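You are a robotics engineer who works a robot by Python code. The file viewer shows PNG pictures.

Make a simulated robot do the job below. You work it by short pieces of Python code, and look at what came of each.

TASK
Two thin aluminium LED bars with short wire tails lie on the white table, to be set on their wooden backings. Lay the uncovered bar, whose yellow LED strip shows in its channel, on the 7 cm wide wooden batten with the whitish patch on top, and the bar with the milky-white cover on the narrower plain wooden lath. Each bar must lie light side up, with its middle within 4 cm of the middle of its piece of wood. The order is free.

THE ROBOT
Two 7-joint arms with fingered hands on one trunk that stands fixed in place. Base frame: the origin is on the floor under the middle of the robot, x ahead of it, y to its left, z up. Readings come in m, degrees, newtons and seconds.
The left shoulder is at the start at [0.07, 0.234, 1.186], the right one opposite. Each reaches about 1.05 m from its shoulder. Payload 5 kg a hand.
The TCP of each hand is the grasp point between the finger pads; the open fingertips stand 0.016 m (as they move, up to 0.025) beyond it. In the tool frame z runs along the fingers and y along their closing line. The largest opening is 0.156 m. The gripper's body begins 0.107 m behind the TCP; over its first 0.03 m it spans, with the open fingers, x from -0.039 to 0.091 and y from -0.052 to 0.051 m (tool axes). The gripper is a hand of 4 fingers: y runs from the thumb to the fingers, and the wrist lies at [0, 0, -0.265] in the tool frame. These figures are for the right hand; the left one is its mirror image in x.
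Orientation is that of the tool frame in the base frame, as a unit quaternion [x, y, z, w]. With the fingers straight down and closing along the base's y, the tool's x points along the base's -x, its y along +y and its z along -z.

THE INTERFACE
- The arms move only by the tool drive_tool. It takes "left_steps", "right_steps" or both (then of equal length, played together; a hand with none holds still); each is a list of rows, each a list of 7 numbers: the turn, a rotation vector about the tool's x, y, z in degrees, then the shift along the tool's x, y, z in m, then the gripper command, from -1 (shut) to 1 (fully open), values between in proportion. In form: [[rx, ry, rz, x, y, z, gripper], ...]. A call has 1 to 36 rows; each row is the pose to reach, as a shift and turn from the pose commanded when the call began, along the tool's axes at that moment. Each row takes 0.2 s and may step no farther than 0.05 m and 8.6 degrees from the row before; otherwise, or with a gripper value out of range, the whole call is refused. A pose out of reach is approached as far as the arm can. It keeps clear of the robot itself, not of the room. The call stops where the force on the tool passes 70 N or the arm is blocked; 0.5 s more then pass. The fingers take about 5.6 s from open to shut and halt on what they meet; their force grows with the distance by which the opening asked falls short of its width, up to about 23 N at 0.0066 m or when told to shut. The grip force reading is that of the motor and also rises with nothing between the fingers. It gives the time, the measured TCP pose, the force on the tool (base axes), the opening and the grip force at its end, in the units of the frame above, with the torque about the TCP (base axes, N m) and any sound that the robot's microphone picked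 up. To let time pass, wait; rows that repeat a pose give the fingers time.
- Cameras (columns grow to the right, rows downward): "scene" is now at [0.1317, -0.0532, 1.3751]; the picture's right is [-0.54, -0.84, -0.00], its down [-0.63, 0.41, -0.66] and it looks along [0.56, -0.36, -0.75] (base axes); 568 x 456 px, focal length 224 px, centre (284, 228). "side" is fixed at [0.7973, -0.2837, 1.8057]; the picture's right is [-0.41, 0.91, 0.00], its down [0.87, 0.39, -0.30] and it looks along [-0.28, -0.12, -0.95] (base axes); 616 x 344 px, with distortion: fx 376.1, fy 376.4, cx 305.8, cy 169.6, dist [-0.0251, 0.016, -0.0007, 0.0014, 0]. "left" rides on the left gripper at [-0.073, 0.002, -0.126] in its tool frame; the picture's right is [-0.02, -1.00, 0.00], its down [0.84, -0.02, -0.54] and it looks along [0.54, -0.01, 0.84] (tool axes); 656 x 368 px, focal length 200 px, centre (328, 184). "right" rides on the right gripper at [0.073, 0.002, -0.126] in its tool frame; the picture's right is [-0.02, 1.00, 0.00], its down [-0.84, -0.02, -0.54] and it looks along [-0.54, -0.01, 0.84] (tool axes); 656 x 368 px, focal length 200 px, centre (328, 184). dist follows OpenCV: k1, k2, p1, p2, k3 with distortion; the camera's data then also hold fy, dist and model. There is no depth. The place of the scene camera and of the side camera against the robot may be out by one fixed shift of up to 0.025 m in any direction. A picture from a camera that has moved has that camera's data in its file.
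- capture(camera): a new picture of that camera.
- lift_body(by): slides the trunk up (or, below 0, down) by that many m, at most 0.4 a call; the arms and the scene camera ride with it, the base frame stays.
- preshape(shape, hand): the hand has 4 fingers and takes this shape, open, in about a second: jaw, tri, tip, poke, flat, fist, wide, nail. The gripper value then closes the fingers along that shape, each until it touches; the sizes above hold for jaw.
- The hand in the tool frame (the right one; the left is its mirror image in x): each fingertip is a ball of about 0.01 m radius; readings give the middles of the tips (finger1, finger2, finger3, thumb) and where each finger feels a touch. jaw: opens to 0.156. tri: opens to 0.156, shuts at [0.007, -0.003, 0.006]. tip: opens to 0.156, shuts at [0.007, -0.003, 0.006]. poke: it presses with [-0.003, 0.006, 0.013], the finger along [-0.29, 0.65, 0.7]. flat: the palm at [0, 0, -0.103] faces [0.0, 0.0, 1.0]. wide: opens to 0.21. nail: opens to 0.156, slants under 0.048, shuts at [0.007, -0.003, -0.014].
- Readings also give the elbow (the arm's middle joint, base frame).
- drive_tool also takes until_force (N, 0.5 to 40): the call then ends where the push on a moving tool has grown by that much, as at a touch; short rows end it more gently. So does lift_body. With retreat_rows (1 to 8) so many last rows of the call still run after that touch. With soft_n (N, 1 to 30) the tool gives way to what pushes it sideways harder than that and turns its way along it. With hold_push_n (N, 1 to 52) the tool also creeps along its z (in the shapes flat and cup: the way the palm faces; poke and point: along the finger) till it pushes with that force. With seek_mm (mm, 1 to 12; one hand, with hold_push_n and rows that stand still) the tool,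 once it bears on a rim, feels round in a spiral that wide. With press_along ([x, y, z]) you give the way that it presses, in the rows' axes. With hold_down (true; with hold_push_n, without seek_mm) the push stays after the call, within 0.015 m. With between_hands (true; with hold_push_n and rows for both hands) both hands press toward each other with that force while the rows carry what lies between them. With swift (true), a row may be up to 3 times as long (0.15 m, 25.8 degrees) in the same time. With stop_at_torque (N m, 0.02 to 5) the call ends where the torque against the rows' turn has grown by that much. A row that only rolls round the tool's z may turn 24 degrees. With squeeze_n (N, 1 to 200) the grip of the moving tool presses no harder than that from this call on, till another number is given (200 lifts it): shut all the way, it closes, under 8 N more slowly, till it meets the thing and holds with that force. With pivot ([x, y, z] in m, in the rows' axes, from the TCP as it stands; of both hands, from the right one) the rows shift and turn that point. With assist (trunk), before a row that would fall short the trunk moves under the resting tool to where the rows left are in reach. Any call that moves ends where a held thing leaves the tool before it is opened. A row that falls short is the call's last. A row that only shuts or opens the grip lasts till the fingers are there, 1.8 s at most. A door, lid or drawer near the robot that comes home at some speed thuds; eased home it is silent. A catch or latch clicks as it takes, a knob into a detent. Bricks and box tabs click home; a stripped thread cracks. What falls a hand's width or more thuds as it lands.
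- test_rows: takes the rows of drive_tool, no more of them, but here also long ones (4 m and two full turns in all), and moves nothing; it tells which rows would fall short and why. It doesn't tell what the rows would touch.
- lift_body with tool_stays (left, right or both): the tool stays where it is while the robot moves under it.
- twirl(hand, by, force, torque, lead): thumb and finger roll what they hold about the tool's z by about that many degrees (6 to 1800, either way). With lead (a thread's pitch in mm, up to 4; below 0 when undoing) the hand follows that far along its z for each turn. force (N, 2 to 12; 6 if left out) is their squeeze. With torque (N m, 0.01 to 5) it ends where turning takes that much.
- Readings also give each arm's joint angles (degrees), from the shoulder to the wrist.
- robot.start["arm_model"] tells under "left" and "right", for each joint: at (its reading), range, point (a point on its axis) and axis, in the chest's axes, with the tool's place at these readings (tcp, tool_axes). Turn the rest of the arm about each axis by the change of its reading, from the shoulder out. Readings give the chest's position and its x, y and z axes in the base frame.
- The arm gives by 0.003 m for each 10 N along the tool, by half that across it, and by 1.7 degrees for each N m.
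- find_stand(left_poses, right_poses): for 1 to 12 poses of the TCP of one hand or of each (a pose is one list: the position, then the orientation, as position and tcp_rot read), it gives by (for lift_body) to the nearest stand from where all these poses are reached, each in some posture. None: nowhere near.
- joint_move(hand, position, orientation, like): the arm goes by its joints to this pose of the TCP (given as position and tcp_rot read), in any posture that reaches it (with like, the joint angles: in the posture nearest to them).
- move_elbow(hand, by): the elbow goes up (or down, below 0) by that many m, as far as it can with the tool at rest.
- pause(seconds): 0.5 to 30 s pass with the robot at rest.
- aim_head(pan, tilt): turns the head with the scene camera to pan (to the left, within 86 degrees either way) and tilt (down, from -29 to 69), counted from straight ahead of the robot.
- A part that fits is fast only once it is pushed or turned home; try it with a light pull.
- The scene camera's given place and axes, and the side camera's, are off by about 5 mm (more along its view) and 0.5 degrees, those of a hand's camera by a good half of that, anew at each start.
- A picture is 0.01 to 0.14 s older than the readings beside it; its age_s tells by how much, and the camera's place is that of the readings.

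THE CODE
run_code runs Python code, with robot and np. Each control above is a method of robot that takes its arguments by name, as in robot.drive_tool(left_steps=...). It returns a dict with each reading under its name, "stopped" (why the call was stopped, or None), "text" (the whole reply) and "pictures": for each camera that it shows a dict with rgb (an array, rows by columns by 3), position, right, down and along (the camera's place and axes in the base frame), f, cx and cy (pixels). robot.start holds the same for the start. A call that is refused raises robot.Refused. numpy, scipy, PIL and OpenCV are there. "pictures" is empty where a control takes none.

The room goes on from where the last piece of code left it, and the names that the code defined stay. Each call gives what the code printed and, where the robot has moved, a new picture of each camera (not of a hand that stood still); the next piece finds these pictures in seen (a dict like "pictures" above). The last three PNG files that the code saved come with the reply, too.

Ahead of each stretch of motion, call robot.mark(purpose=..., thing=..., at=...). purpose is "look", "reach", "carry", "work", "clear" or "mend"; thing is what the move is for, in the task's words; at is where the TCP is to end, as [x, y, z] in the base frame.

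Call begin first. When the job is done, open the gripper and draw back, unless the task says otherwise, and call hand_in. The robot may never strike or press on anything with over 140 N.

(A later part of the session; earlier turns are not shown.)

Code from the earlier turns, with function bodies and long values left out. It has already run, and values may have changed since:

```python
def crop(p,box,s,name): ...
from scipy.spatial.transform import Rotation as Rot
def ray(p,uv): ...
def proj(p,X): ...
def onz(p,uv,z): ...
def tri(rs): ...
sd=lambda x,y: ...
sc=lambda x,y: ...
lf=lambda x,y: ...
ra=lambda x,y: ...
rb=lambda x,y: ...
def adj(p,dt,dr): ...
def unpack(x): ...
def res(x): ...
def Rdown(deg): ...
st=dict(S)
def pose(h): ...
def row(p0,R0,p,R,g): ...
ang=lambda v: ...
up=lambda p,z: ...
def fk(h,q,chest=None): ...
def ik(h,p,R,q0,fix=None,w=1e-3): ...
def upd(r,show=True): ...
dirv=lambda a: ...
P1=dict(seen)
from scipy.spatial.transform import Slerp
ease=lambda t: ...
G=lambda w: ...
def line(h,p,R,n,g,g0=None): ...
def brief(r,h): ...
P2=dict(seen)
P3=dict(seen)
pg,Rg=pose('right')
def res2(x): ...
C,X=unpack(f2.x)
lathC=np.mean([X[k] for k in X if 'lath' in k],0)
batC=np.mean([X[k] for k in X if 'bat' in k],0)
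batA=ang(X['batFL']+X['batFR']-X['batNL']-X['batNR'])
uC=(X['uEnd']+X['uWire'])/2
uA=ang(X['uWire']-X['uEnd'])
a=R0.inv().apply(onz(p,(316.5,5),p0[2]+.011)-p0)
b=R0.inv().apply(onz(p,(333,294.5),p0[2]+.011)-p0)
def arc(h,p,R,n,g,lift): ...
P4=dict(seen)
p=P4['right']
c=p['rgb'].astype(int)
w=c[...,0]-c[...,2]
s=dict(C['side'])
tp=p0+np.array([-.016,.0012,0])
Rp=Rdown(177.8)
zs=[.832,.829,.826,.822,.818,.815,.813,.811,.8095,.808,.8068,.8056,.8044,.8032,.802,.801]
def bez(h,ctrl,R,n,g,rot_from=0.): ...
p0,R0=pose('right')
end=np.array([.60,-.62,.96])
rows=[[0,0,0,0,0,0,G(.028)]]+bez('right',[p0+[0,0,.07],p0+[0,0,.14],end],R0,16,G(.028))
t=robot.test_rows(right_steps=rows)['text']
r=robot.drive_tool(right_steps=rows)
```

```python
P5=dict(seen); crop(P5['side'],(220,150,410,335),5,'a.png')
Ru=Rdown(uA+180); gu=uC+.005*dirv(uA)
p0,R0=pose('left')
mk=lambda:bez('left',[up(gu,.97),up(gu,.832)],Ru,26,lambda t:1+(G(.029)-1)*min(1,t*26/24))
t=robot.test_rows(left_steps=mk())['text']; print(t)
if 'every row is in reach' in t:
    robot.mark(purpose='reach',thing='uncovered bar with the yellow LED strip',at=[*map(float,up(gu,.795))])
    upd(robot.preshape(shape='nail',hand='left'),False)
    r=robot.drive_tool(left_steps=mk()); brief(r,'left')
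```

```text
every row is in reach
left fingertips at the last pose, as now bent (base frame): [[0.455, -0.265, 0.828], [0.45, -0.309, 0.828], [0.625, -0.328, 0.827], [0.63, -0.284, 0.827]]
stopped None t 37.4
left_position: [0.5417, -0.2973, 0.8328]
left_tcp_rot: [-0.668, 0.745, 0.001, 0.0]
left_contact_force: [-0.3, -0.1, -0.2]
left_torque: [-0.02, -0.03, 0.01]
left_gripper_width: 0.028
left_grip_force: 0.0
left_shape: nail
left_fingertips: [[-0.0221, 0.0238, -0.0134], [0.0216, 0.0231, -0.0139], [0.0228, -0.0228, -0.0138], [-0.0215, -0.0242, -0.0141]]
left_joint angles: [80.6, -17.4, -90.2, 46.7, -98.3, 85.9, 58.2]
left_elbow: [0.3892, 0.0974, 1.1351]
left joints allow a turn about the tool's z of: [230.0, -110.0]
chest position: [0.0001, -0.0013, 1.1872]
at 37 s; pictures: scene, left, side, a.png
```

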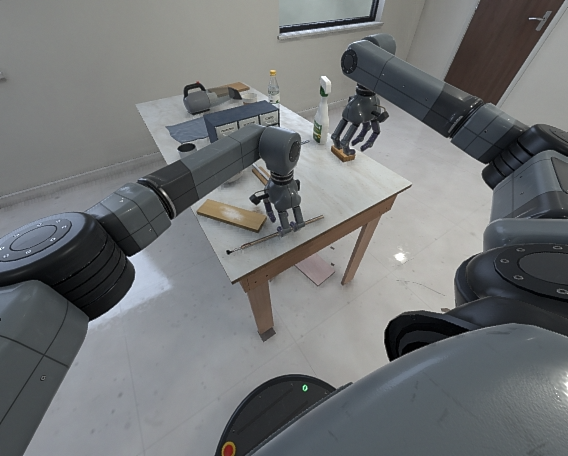

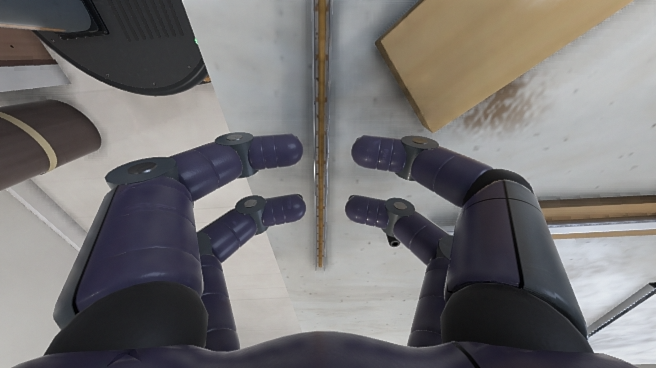

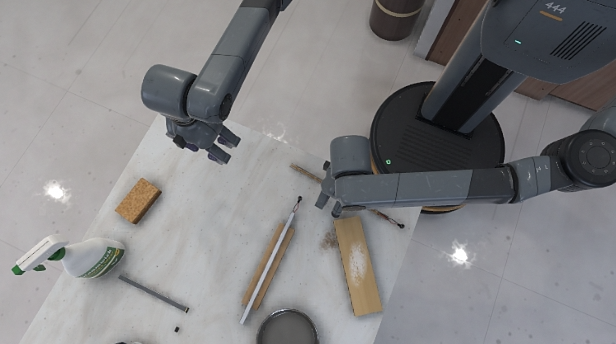

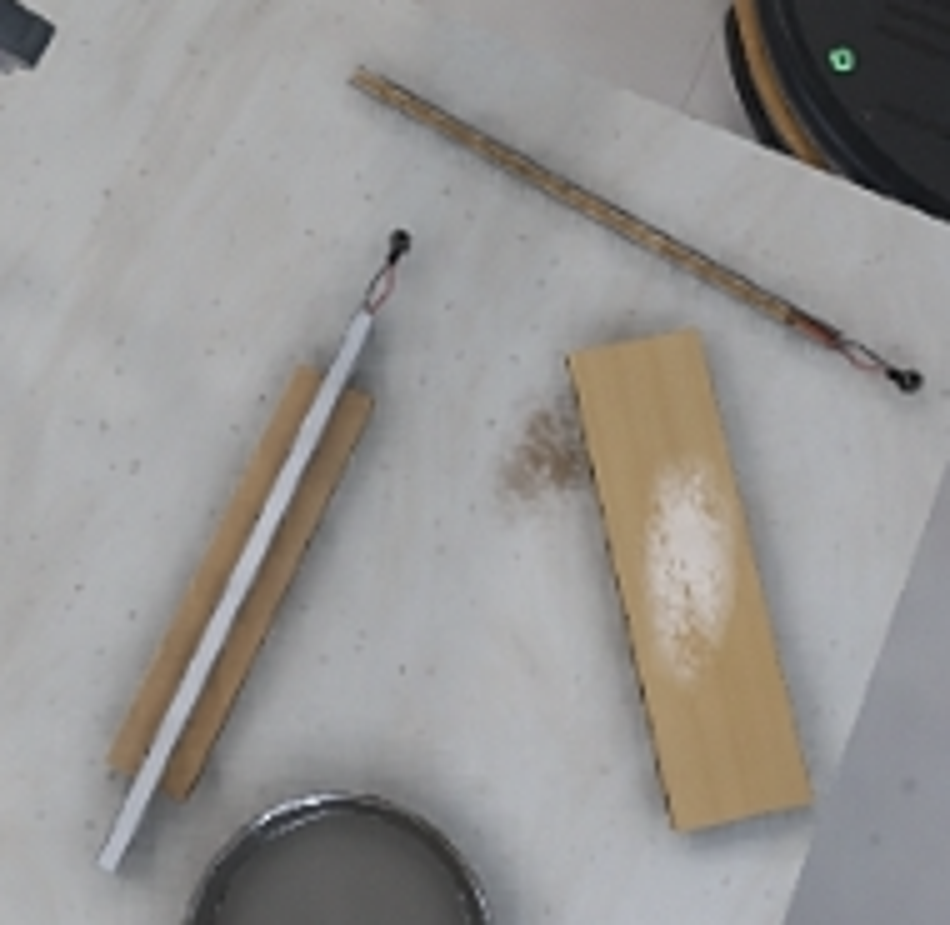

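```python
P6=dict(seen); p=P6['left']; p0,R0=pose('left')
crop(p,(250,0,530,280),4,'a.png')
g=p['rgb'].astype(int).mean(2); c=p['rgb'].astype(int); w=c[...,0]-c[...,2]
T=lambda Xw:R0.inv().apply(Xw-p0)
for v in (5,60,110,151,208,262):
    ww=np.clip(w[v-3:v+4,305:340].mean(0)-5,0,None); u=305.5+(ww*np.arange(35)).sum()/ww.sum()
    print(v,round(u,1),T(onz(p,(u,v+.5),.803)),g[v-2:v+3,308:336].mean(0).round(0).astype(int))
print('end',T(onz(p,(320.5,269.5),.804)))
for t in st['left_fingertips']: print(t,proj(p,p0+R0.apply(t)))
def onx(uv,x):
    o,d=ray(p,uv); o=T(o); d=R0.inv().apply(d); return o+d*(x-o[0])/d[0]
print('joints',onx((420,143),-.033),onx((233,139),-.033),onx((145,167),-.035),onx((401,205),.011),onx((250,203),.011))
for uv in [(433,132),(381,41)]: print('batten',T(onz(p,uv,.818)),onz(p,uv,.818))
print('plug',T(onz(p,(394,242),.825)))
```

```text
5 322.2 [-0.0967  0.0082  0.0299] [105 104 105 116 127 108  68  84  77  74  61  70  79  84  84  87  80  75  84  77  72  67  95 118 124 111 114 117]
60 322.0 [-0.0692  0.0081  0.0299] [101 100  97  95 105 127  66  64  71  74  63  61  71  82  80  76  70  81  74  75  70 109 110 111 111 113 115 117]
110 321.5 [-0.0374  0.0082  0.0299] [ 87  90  89  86  90 117 109  65  95  96  69  61  69  74  73  69  78  82  82  85  87 108 103 104 105 107 107 113]
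151 321.1 [-0.0043  0.0083  0.0298] [ 98 101 101  99  99  93  92  75  97 106  73  66  69  59  59  67  91  91  60  89 153 121 121 122 122 124 127 133]
208 320.8 [0.0576 0.0083 0.0297] [142 137 133 130 125 123 131 131  86  93  82  74  80  86  83  94  93 116 141 130 133 137 142 143 146 151 154 157]
262 319.6 [0.1445 0.0093 0.0296] [163 159 154 152 148 139 136 123 109 125 107  87  93 101 131 126 127 128 132 139 153 159 161 165 170 174 179 180]
end [0.1573 0.0082 0.0286]
[-0.0221, 0.0238, -0.0134] [293.8394 152.7334]
[0.0216, 0.0231, -0.0139] [298.8413 208.763 ]
[0.0228, -0.0228, -0.0138] [361.7989 211.0934]
[-0.0215, -0.0242, -0.0141] [372.6377 155.8762]
joints [-0.033  -0.0474 -0.0209] [-0.033   0.0548 -0.0214] [-0.035   0.0731 -0.0581] [ 0.011  -0.0469 -0.0206] [ 0.011   0.0539 -0.0215]
batten [-0.0279 -0.0721  0.0147] [ 0.6164 -0.2773  0.818 ]
batten [-0.0799 -0.0259  0.0149] [ 0.5761 -0.2207  0.818 ]
plug [ 0.0798 -0.0642  0.0076]
at 37 s; pictures: a.png
```

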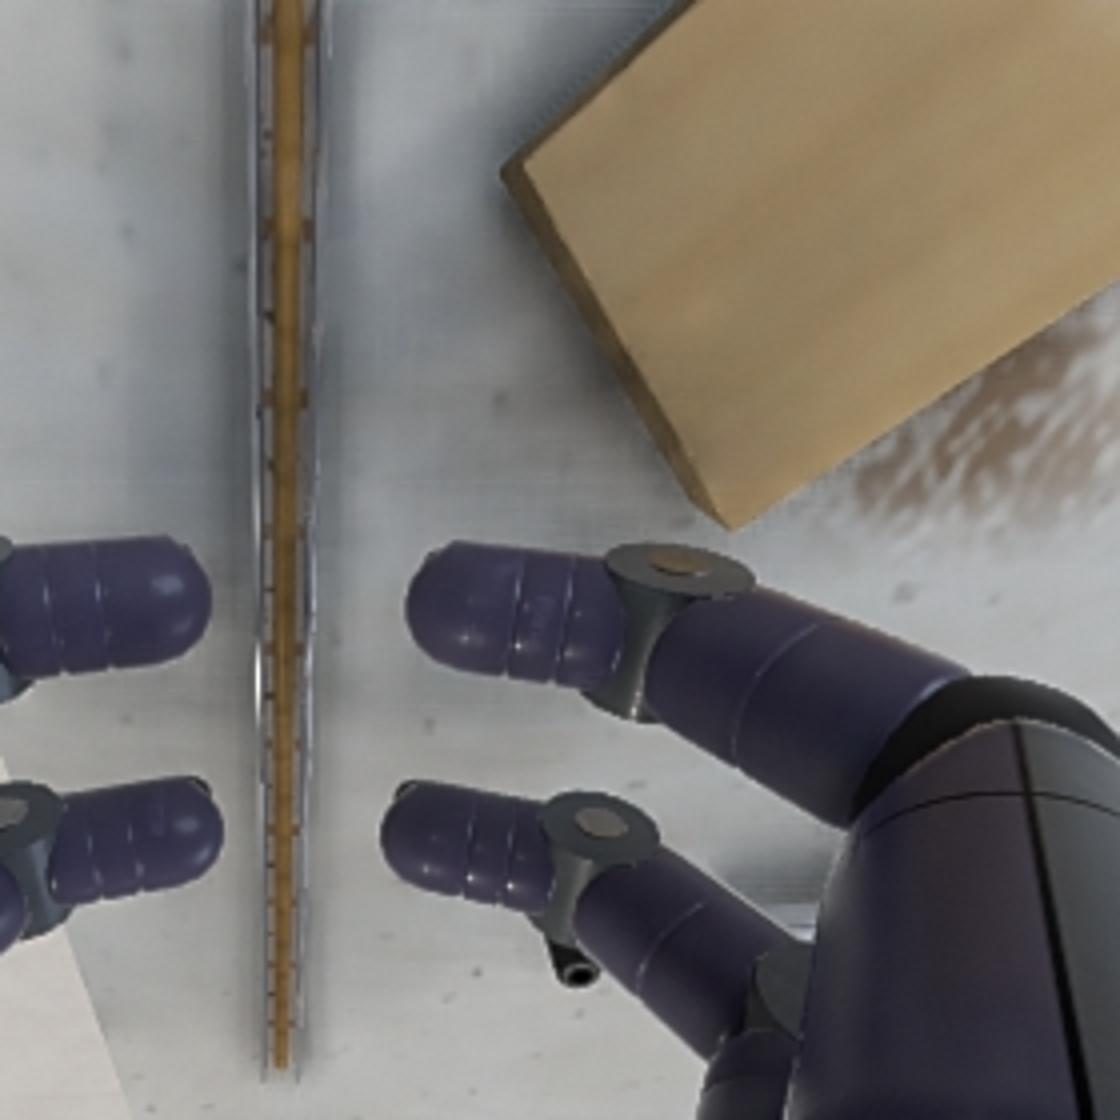

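```python
gu=p0+R0.apply([.003,.0047,0])
robot.mark(purpose='reach',thing='uncovered bar with the yellow LED strip',at=[*map(float,up(gu,.795))])
zs=[.829,.825,.820,.815,.810,.805,.801,.798,.796,.7945,.793,.7915,.790,.7885,.787,.7855]
rows=[row(p0,R0,up(p0+(gu-p0)*min(1,(i+1)/4),z),Ru,G(.029)) for i,z in enumerate(zs)]
r=robot.drive_tool(left_steps=rows,until_force=3); brief(r,'left')
```

```text
stopped stopped in row 11 (left hand): the force on the tool changed by as much as was asked; the commanded pose now lies on the row's line, as far along as the tool got t 40.2
left_position: [0.5356, -0.3006, 0.7949]
left_tcp_rot: [-0.668, 0.745, 0.0, 0.0]
left_contact_force: [1.0, 0.1, 1.1]
left_torque: [-0.01, -0.02, -0.02]
left_gripper_width: 0.0273
left_grip_force: 0.0
left_shape: nail
left_fingertips: [[-0.0224, 0.0248, -0.0144], [0.022, 0.0242, -0.0145], [0.0219, -0.0237, -0.0142], [-0.0215, -0.0242, -0.0141]]
left_touch: [-, -, [0.0216, -0.0231, -0.0042], -]
left_joint angles: [77.8, -18.2, -92.2, 45.2, -99.5, 83.1, 58.1]
left_elbow: [0.3837, 0.0942, 1.1158]
left joints allow a turn about the tool's z of: [230.0, -110.0]
chest position: [0.0, -0.0013, 1.1872]
stopped in row 11 (left hand): the force on the tool changed by as much as was asked; the commanded pose now lies on the row's line, as far along as the tool got
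at 40 s; pictures: scene, left, side
```

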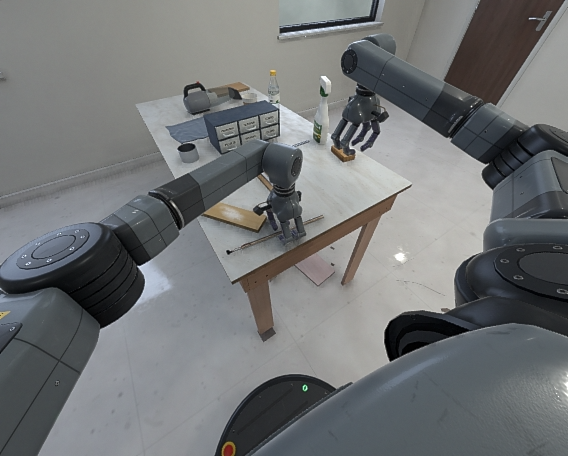

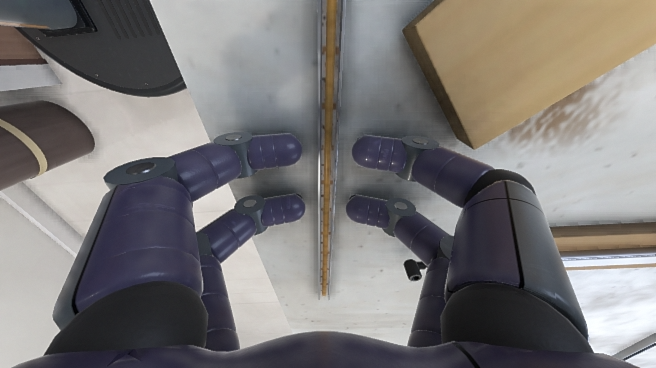

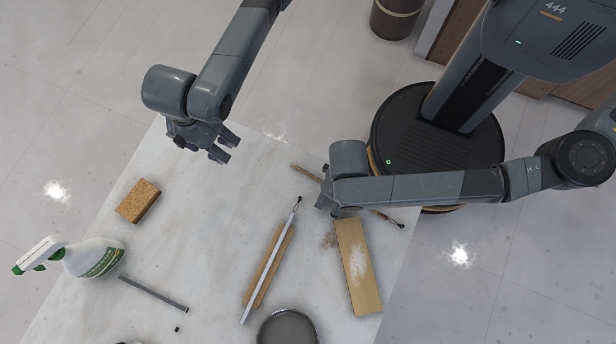

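```python
robot.mark(purpose='reach',thing='uncovered bar with the yellow LED strip',at=[*map(float,st['left_position'])])
r=robot.drive_tool(left_steps=[[0,0,0,0,0,0,-1]]*2,squeeze_n=5,hold_push_n=3); brief(r,'left')
tl=[l for l in r['text'].split('\n') if l.startswith('left_touch')]
if tl and tl[0].count('[')==5 and .005<r['left_gripper_width']<.015:
    robot.mark(purpose='carry',thing='uncovered bar with the yellow LED strip',at=[*map(float,up(batC,.815))])
    r=robot.drive_tool(left_steps=[[0,0,0,0,0,-d,-1] for d in (.003,.008,.016,.024,.032,.040,.048)]); brief(r,'left')
```

```text
stopped None t 42.3
left_position: [0.5356, -0.3001, 0.7945]
left_tcp_rot: [-0.668, 0.744, 0.002, 0.0]
left_contact_force: [-0.6, 0.5, 2.7]
left_mean force: [-0.35, 0.42, 3.01]
left_torque: [-0.01, -0.01, 0.05]
left_gripper_width: 0.0086
left_grip_force: 4.7
left_shape: nail
left_fingertips: [[-0.0222, 0.0116, -0.0141], [0.0218, 0.012, -0.0143], [0.0215, -0.0139, -0.0136], [-0.0216, -0.0156, -0.0144]]
left_touch: [[-0.0218, 0.0046, -0.0114], [0.0217, 0.0051, -0.0111], [0.0225, -0.0075, -0.0111], [-0.0217, -0.0067, -0.0109]]
left_joint angles: [77.7, -18.2, -92.2, 45.3, -99.5, 83.1, 58.2]
left_elbow: [0.3849, 0.0923, 1.1161]
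left joints allow a turn about the tool's z of: [230.0, -110.0]
chest position: [-0.0001, -0.0011, 1.1872]
stopped None t 44.0
left_position: [0.5349, -0.3008, 0.8425]
left_tcp_rot: [-0.667, 0.745, 0.0, 0.001]
left_contact_force: [0.3, -0.3, -0.2]
left_torque: [-0.01, -0.02, 0.01]
left_gripper_width: 0.0076
left_grip_force: 5.2
left_shape: nail
left_fingertips: [[-0.0222, 0.0116, -0.0141], [0.0218, 0.012, -0.0143], [0.0215, -0.0139, -0.0136], [-0.0223, -0.0147, -0.0145]]
left_touch: [[-0.0171, 0.0052, -0.006], [0.0255, 0.0054, -0.006], [0.018, -0.0074, -0.0056], [-0.0274, -0.008, -0.0059]]
left_joint angles: [81.4, -17.2, -90.0, 48.0, -97.8, 86.4, 59.2]
left_elbow: [0.3923, 0.0993, 1.1378]
left joints allow a turn about the tool's z of: [230.0, -110.0]
chest position: [0.0, -0.0014, 1.1872]
at 44 s; pictures: scene, left, side
```

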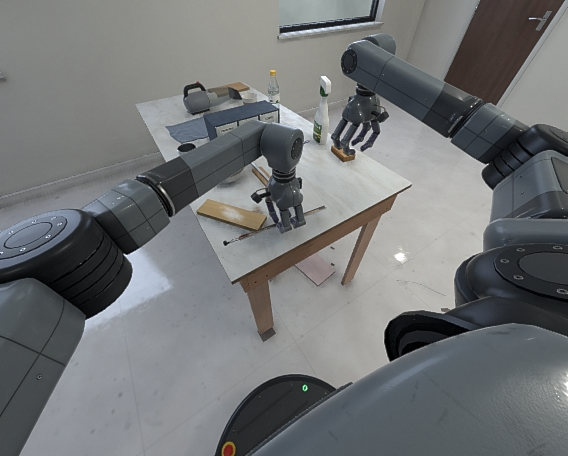

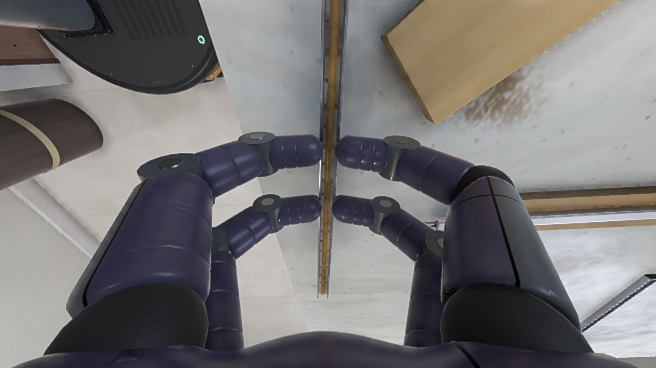

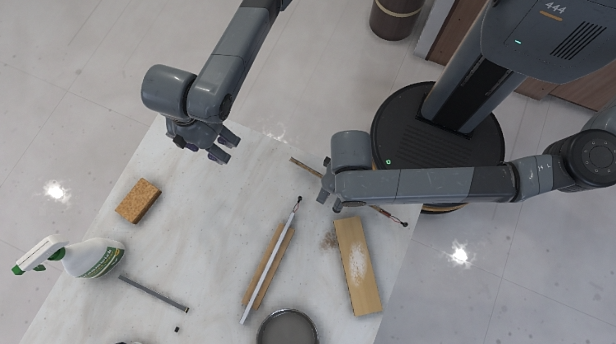

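```python
Rb=Rdown(batA+180); tb=batC-Rb.apply([.002,-.001,0])
rows=arc('left',up(tb,.838),Rb,16,-1,.015)
t=robot.test_rows(left_steps=rows)['text']; print(t)
if 'every row is in reach' in t:
    robot.mark(purpose='carry',thing='uncovered bar with the yellow LED strip',at=[*map(float,up(tb,.815))])
    r=robot.drive_tool(left_steps=rows); brief(r,'left')
```

```text
every row is in reach
left fingertips at the last pose, as now bent (base frame): [[0.712, -0.158, 0.851], [0.676, -0.183, 0.851], [0.691, -0.205, 0.851], [0.727, -0.179, 0.852]]
stopped None t 47.5
left_position: [0.701, -0.1803, 0.8364]
left_tcp_rot: [-0.304, 0.953, -0.003, -0.003]
left_contact_force: [-0.6, -0.3, 0.1]
left_torque: [0.01, 0.03, 0.03]
left_gripper_width: 0.0076
left_grip_force: 5.1
left_shape: nail
left_fingertips: [[-0.0222, 0.0116, -0.0141], [0.0218, 0.012, -0.0143], [0.0215, -0.0139, -0.0136], [-0.0225, -0.0137, -0.0141]]
left_touch: [[-0.0167, 0.0045, -0.0049], [0.0256, 0.0049, -0.0056], [0.0187, -0.0073, -0.0056], [-0.0257, -0.0084, -0.0057]]
left_joint angles: [82.4, -13.9, -88.9, 25.6, -95.4, 84.6, -14.9]
left_elbow: [0.399, 0.1173, 1.1446]
left joints allow a turn about the tool's z of: [150.0, -180.0]
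chest position: [0.0002, -0.0014, 1.1872]
at 48 s; pictures: scene, left, side
```

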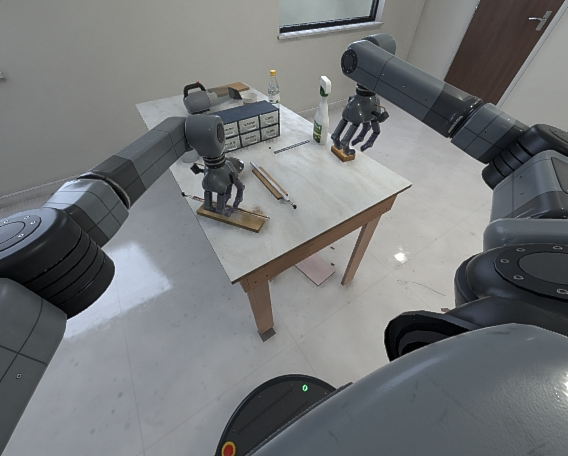

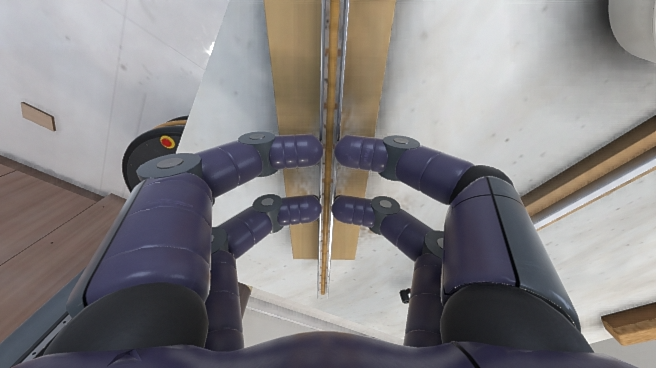

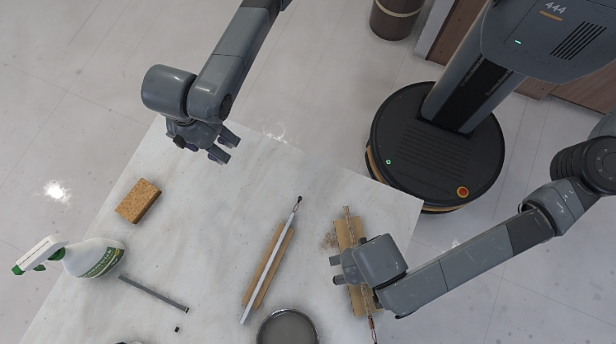

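```python
p0,R0=pose('left'); tb=p0+R0.apply([.001,.001,0])
robot.mark(purpose='carry',thing='uncovered bar with the yellow LED strip',at=[*map(float,up(tb,.814))])
zs=[.833,.829,.825,.822,.820,.818,.8165,.815,.8138,.8126,.8114,.8102,.809,.8078,.8066,.8054]
rows=[row(p0,R0,up(p0+(tb-p0)*min(1,(i+1)/3),z),Rb,-1) for i,z in enumerate(zs)]
r=robot.drive_tool(left_steps=rows,until_force=2.5); brief(r,'left')
```

```text
stopped stopped in row 9 (left hand): the force on the tool changed by as much as was asked; the commanded pose now lies on the row's line, as far along as the tool got t 49.7
left_position: [0.6996, -0.1808, 0.8164]
left_tcp_rot: [-0.304, 0.953, 0.001, 0.002]
left_contact_force: [-0.3, -0.2, -0.7]
left_torque: [0.0, -0.06, 0.0]
left_gripper_width: 0.0077
left_grip_force: 5.0
left_shape: nail
left_fingertips: [[-0.0222, 0.0116, -0.0141], [0.0218, 0.012, -0.0143], [0.0215, -0.0139, -0.0136], [-0.0225, -0.0137, -0.0141]]
left_touch: [[-0.0177, 0.0046, -0.0057], [0.0263, 0.0051, -0.006], [0.0189, -0.0073, -0.0058], [-0.0249, -0.0078, -0.0075]]
left_joint angles: [81.1, -14.7, -89.8, 24.4, -96.1, 83.1, -15.1]
left_elbow: [0.3966, 0.1122, 1.1362]
left joints allow a turn about the tool's z of: [150.0, -180.0]
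chest position: [0.0001, -0.0012, 1.1872]
stopped in row 9 (left hand): the force on the tool changed by as much as was asked; the commanded pose now lies on the row's line, as far along as the tool got
at 50 s; pictures: scene, left, side
```

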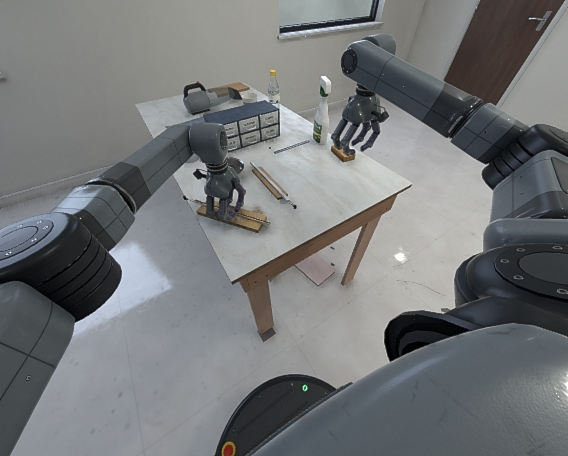

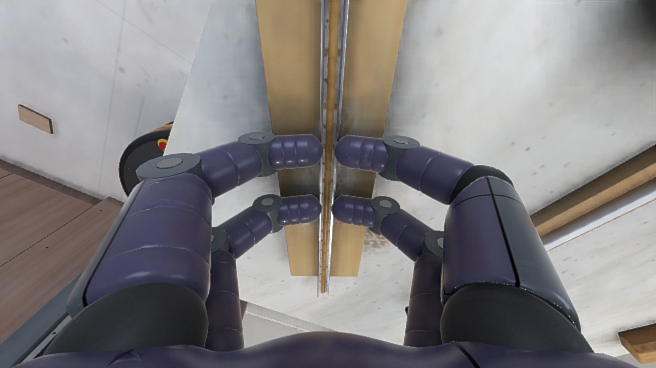

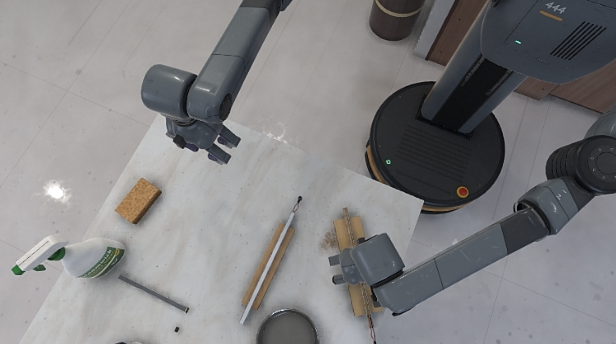

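```python
p0,R0=pose('left'); end=np.array([.60,.03,.97])
rows=[[0,0,0,0,0,.001,-1],[0,0,0,0,0,.001,G(.028)]]+bez('left',[p0+[0,0,.07],p0+[-.01,.01,.14],end],R0,16,G(.028))
t=robot.test_rows(left_steps=rows)['text']; print(t)
if 'every row is in reach' in t:
    robot.mark(purpose='clear',thing='uncovered bar with the yellow LED strip',at=[*map(float,end)])
    r=robot.drive_tool(left_steps=rows); brief(r,'left')
    crop(robot.capture(camera='side')['pictures']['side'],(220,180,420,344),6,'a.png')
    crop(robot.capture(camera='scene')['pictures']['scene'],(170,145,320,250),8,'b.png')
```

```text
every row is in reach
left fingertips at the last pose, as now bent (base frame): [[0.611, 0.053, 0.985], [0.575, 0.028, 0.985], [0.59, 0.006, 0.985], [0.626, 0.032, 0.985]]
stopped None t 54.8
left_position: [0.5992, 0.0328, 0.9702]
left_tcp_rot: [-0.304, 0.953, 0.001, 0.002]
left_contact_force: [0.6, -0.7, -0.2]
left_torque: [-0.01, 0.01, 0.0]
left_gripper_width: 0.0274
left_grip_force: 0.0
left_shape: nail
left_fingertips: [[-0.0224, 0.0235, -0.0137], [0.0226, 0.0225, -0.014], [0.0221, -0.0244, -0.0141], [-0.0219, -0.0232, -0.013]]
left_joint angles: [90.2, 32.4, -84.1, 87.0, -90.3, 96.0, 0.0]
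left_elbow: [0.3851, 0.3942, 1.1916]
left joints allow a turn about the tool's z of: [170.0, -170.0]
chest position: [0.0003, -0.0013, 1.1872]
at 55 s; pictures: scene, left, side, a.png, b.png
```

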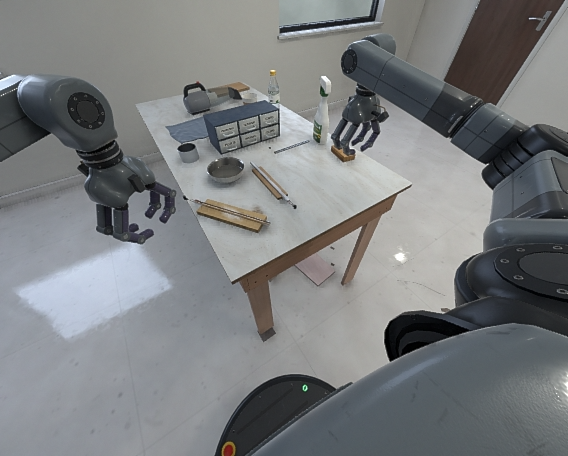

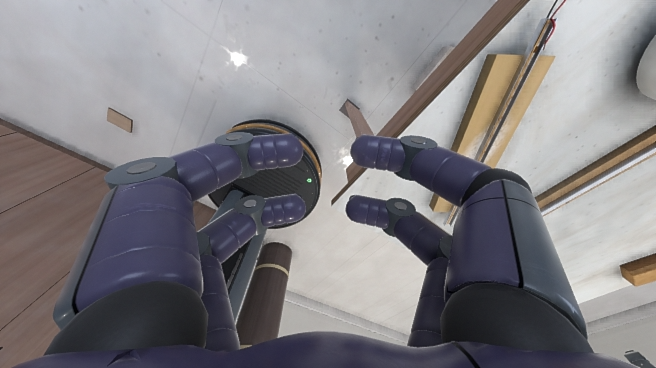

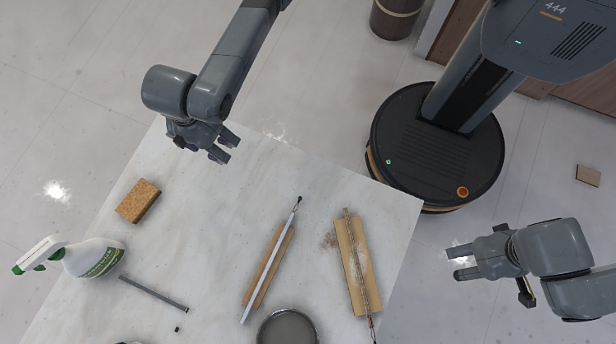

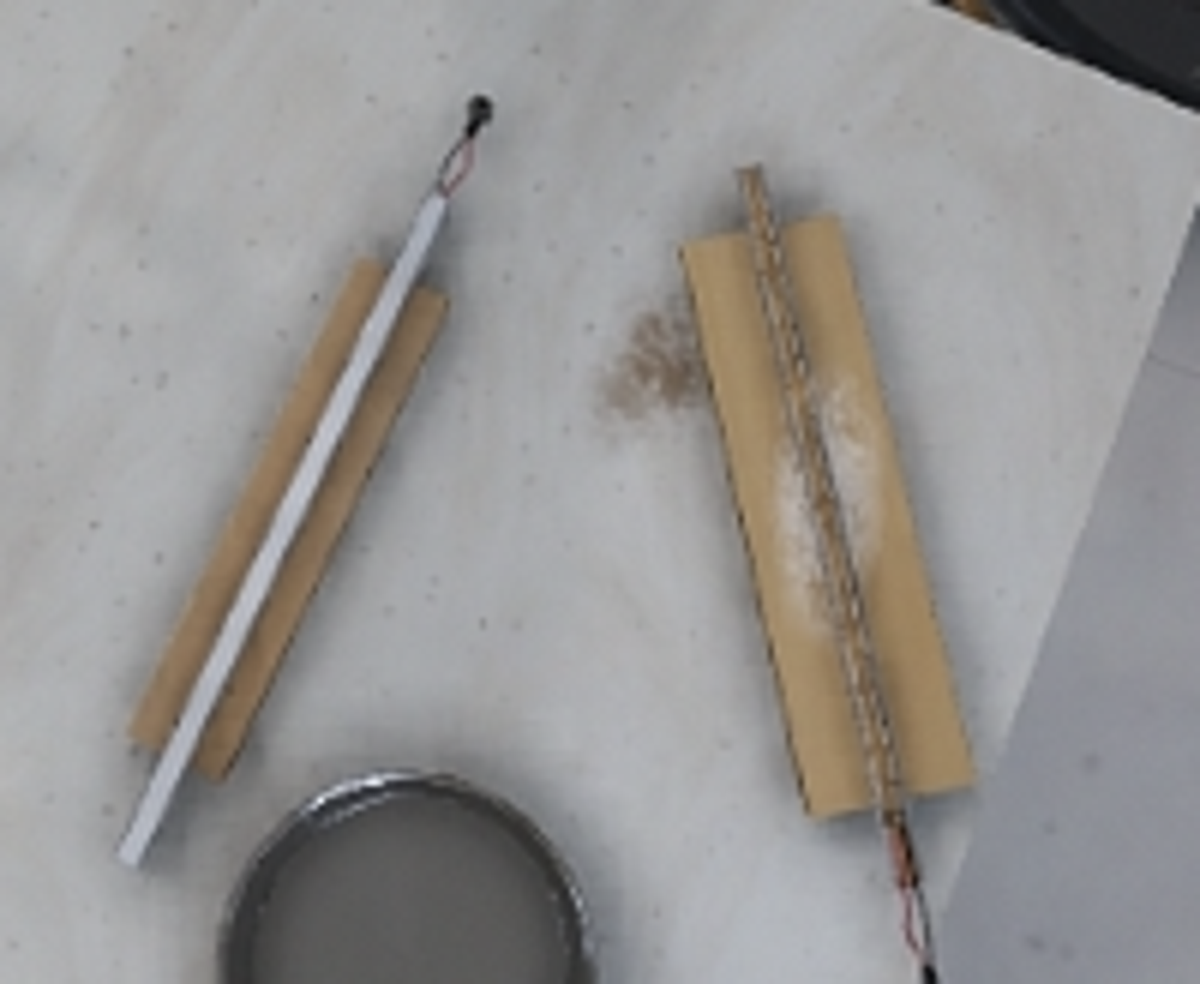

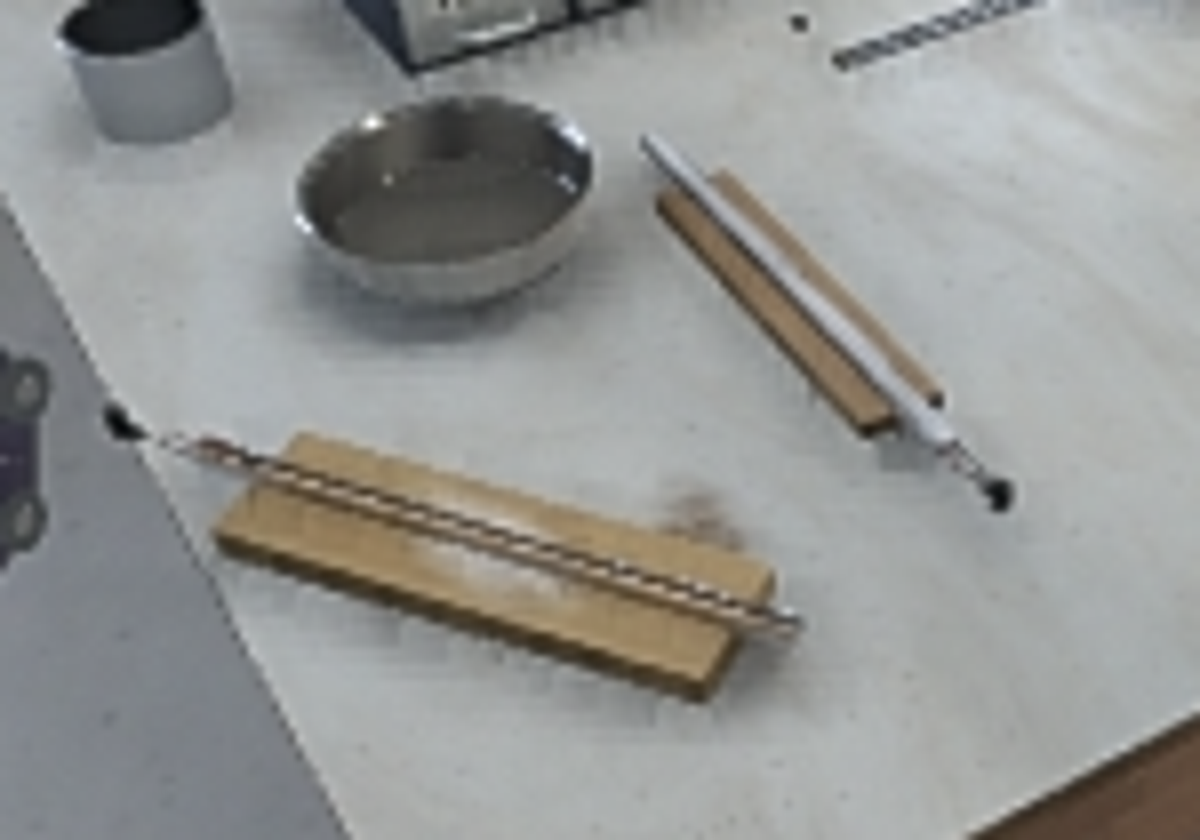

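```python
q=lambda x,y,z:onz(C['side'],(220+x/6,180+y/6),z)
mb=(q(436,196,.823)+q(127,863,.823))/2; ml=np.mean([q(*u,.815) for u in [(363,257),(448,297),(220,780),(130,737)]],0)
ub=(q(749,166,.825)+q(909,887,.825))/2; bt=np.mean([q(*u,.819) for u in [(683,245),(838,213),(976,783),(814,818)]],0)
print('milky off',np.linalg.norm((mb-ml)[:2]),'uncovered off',np.linalg.norm((ub-bt)[:2]),'wood moved',np.linalg.norm((ml-lathC)[:2]),np.linalg.norm((bt-batC)[:2]))
```

```text
milky off 0.00311725028096757 uncovered off 0.0029369226690264187 wood moved 0.0007449627801658655 0.0005269692109812099
at 55 s; pictures: none, as the robot has not moved
```

Request:
hand_in()

```text
Handed in.
```

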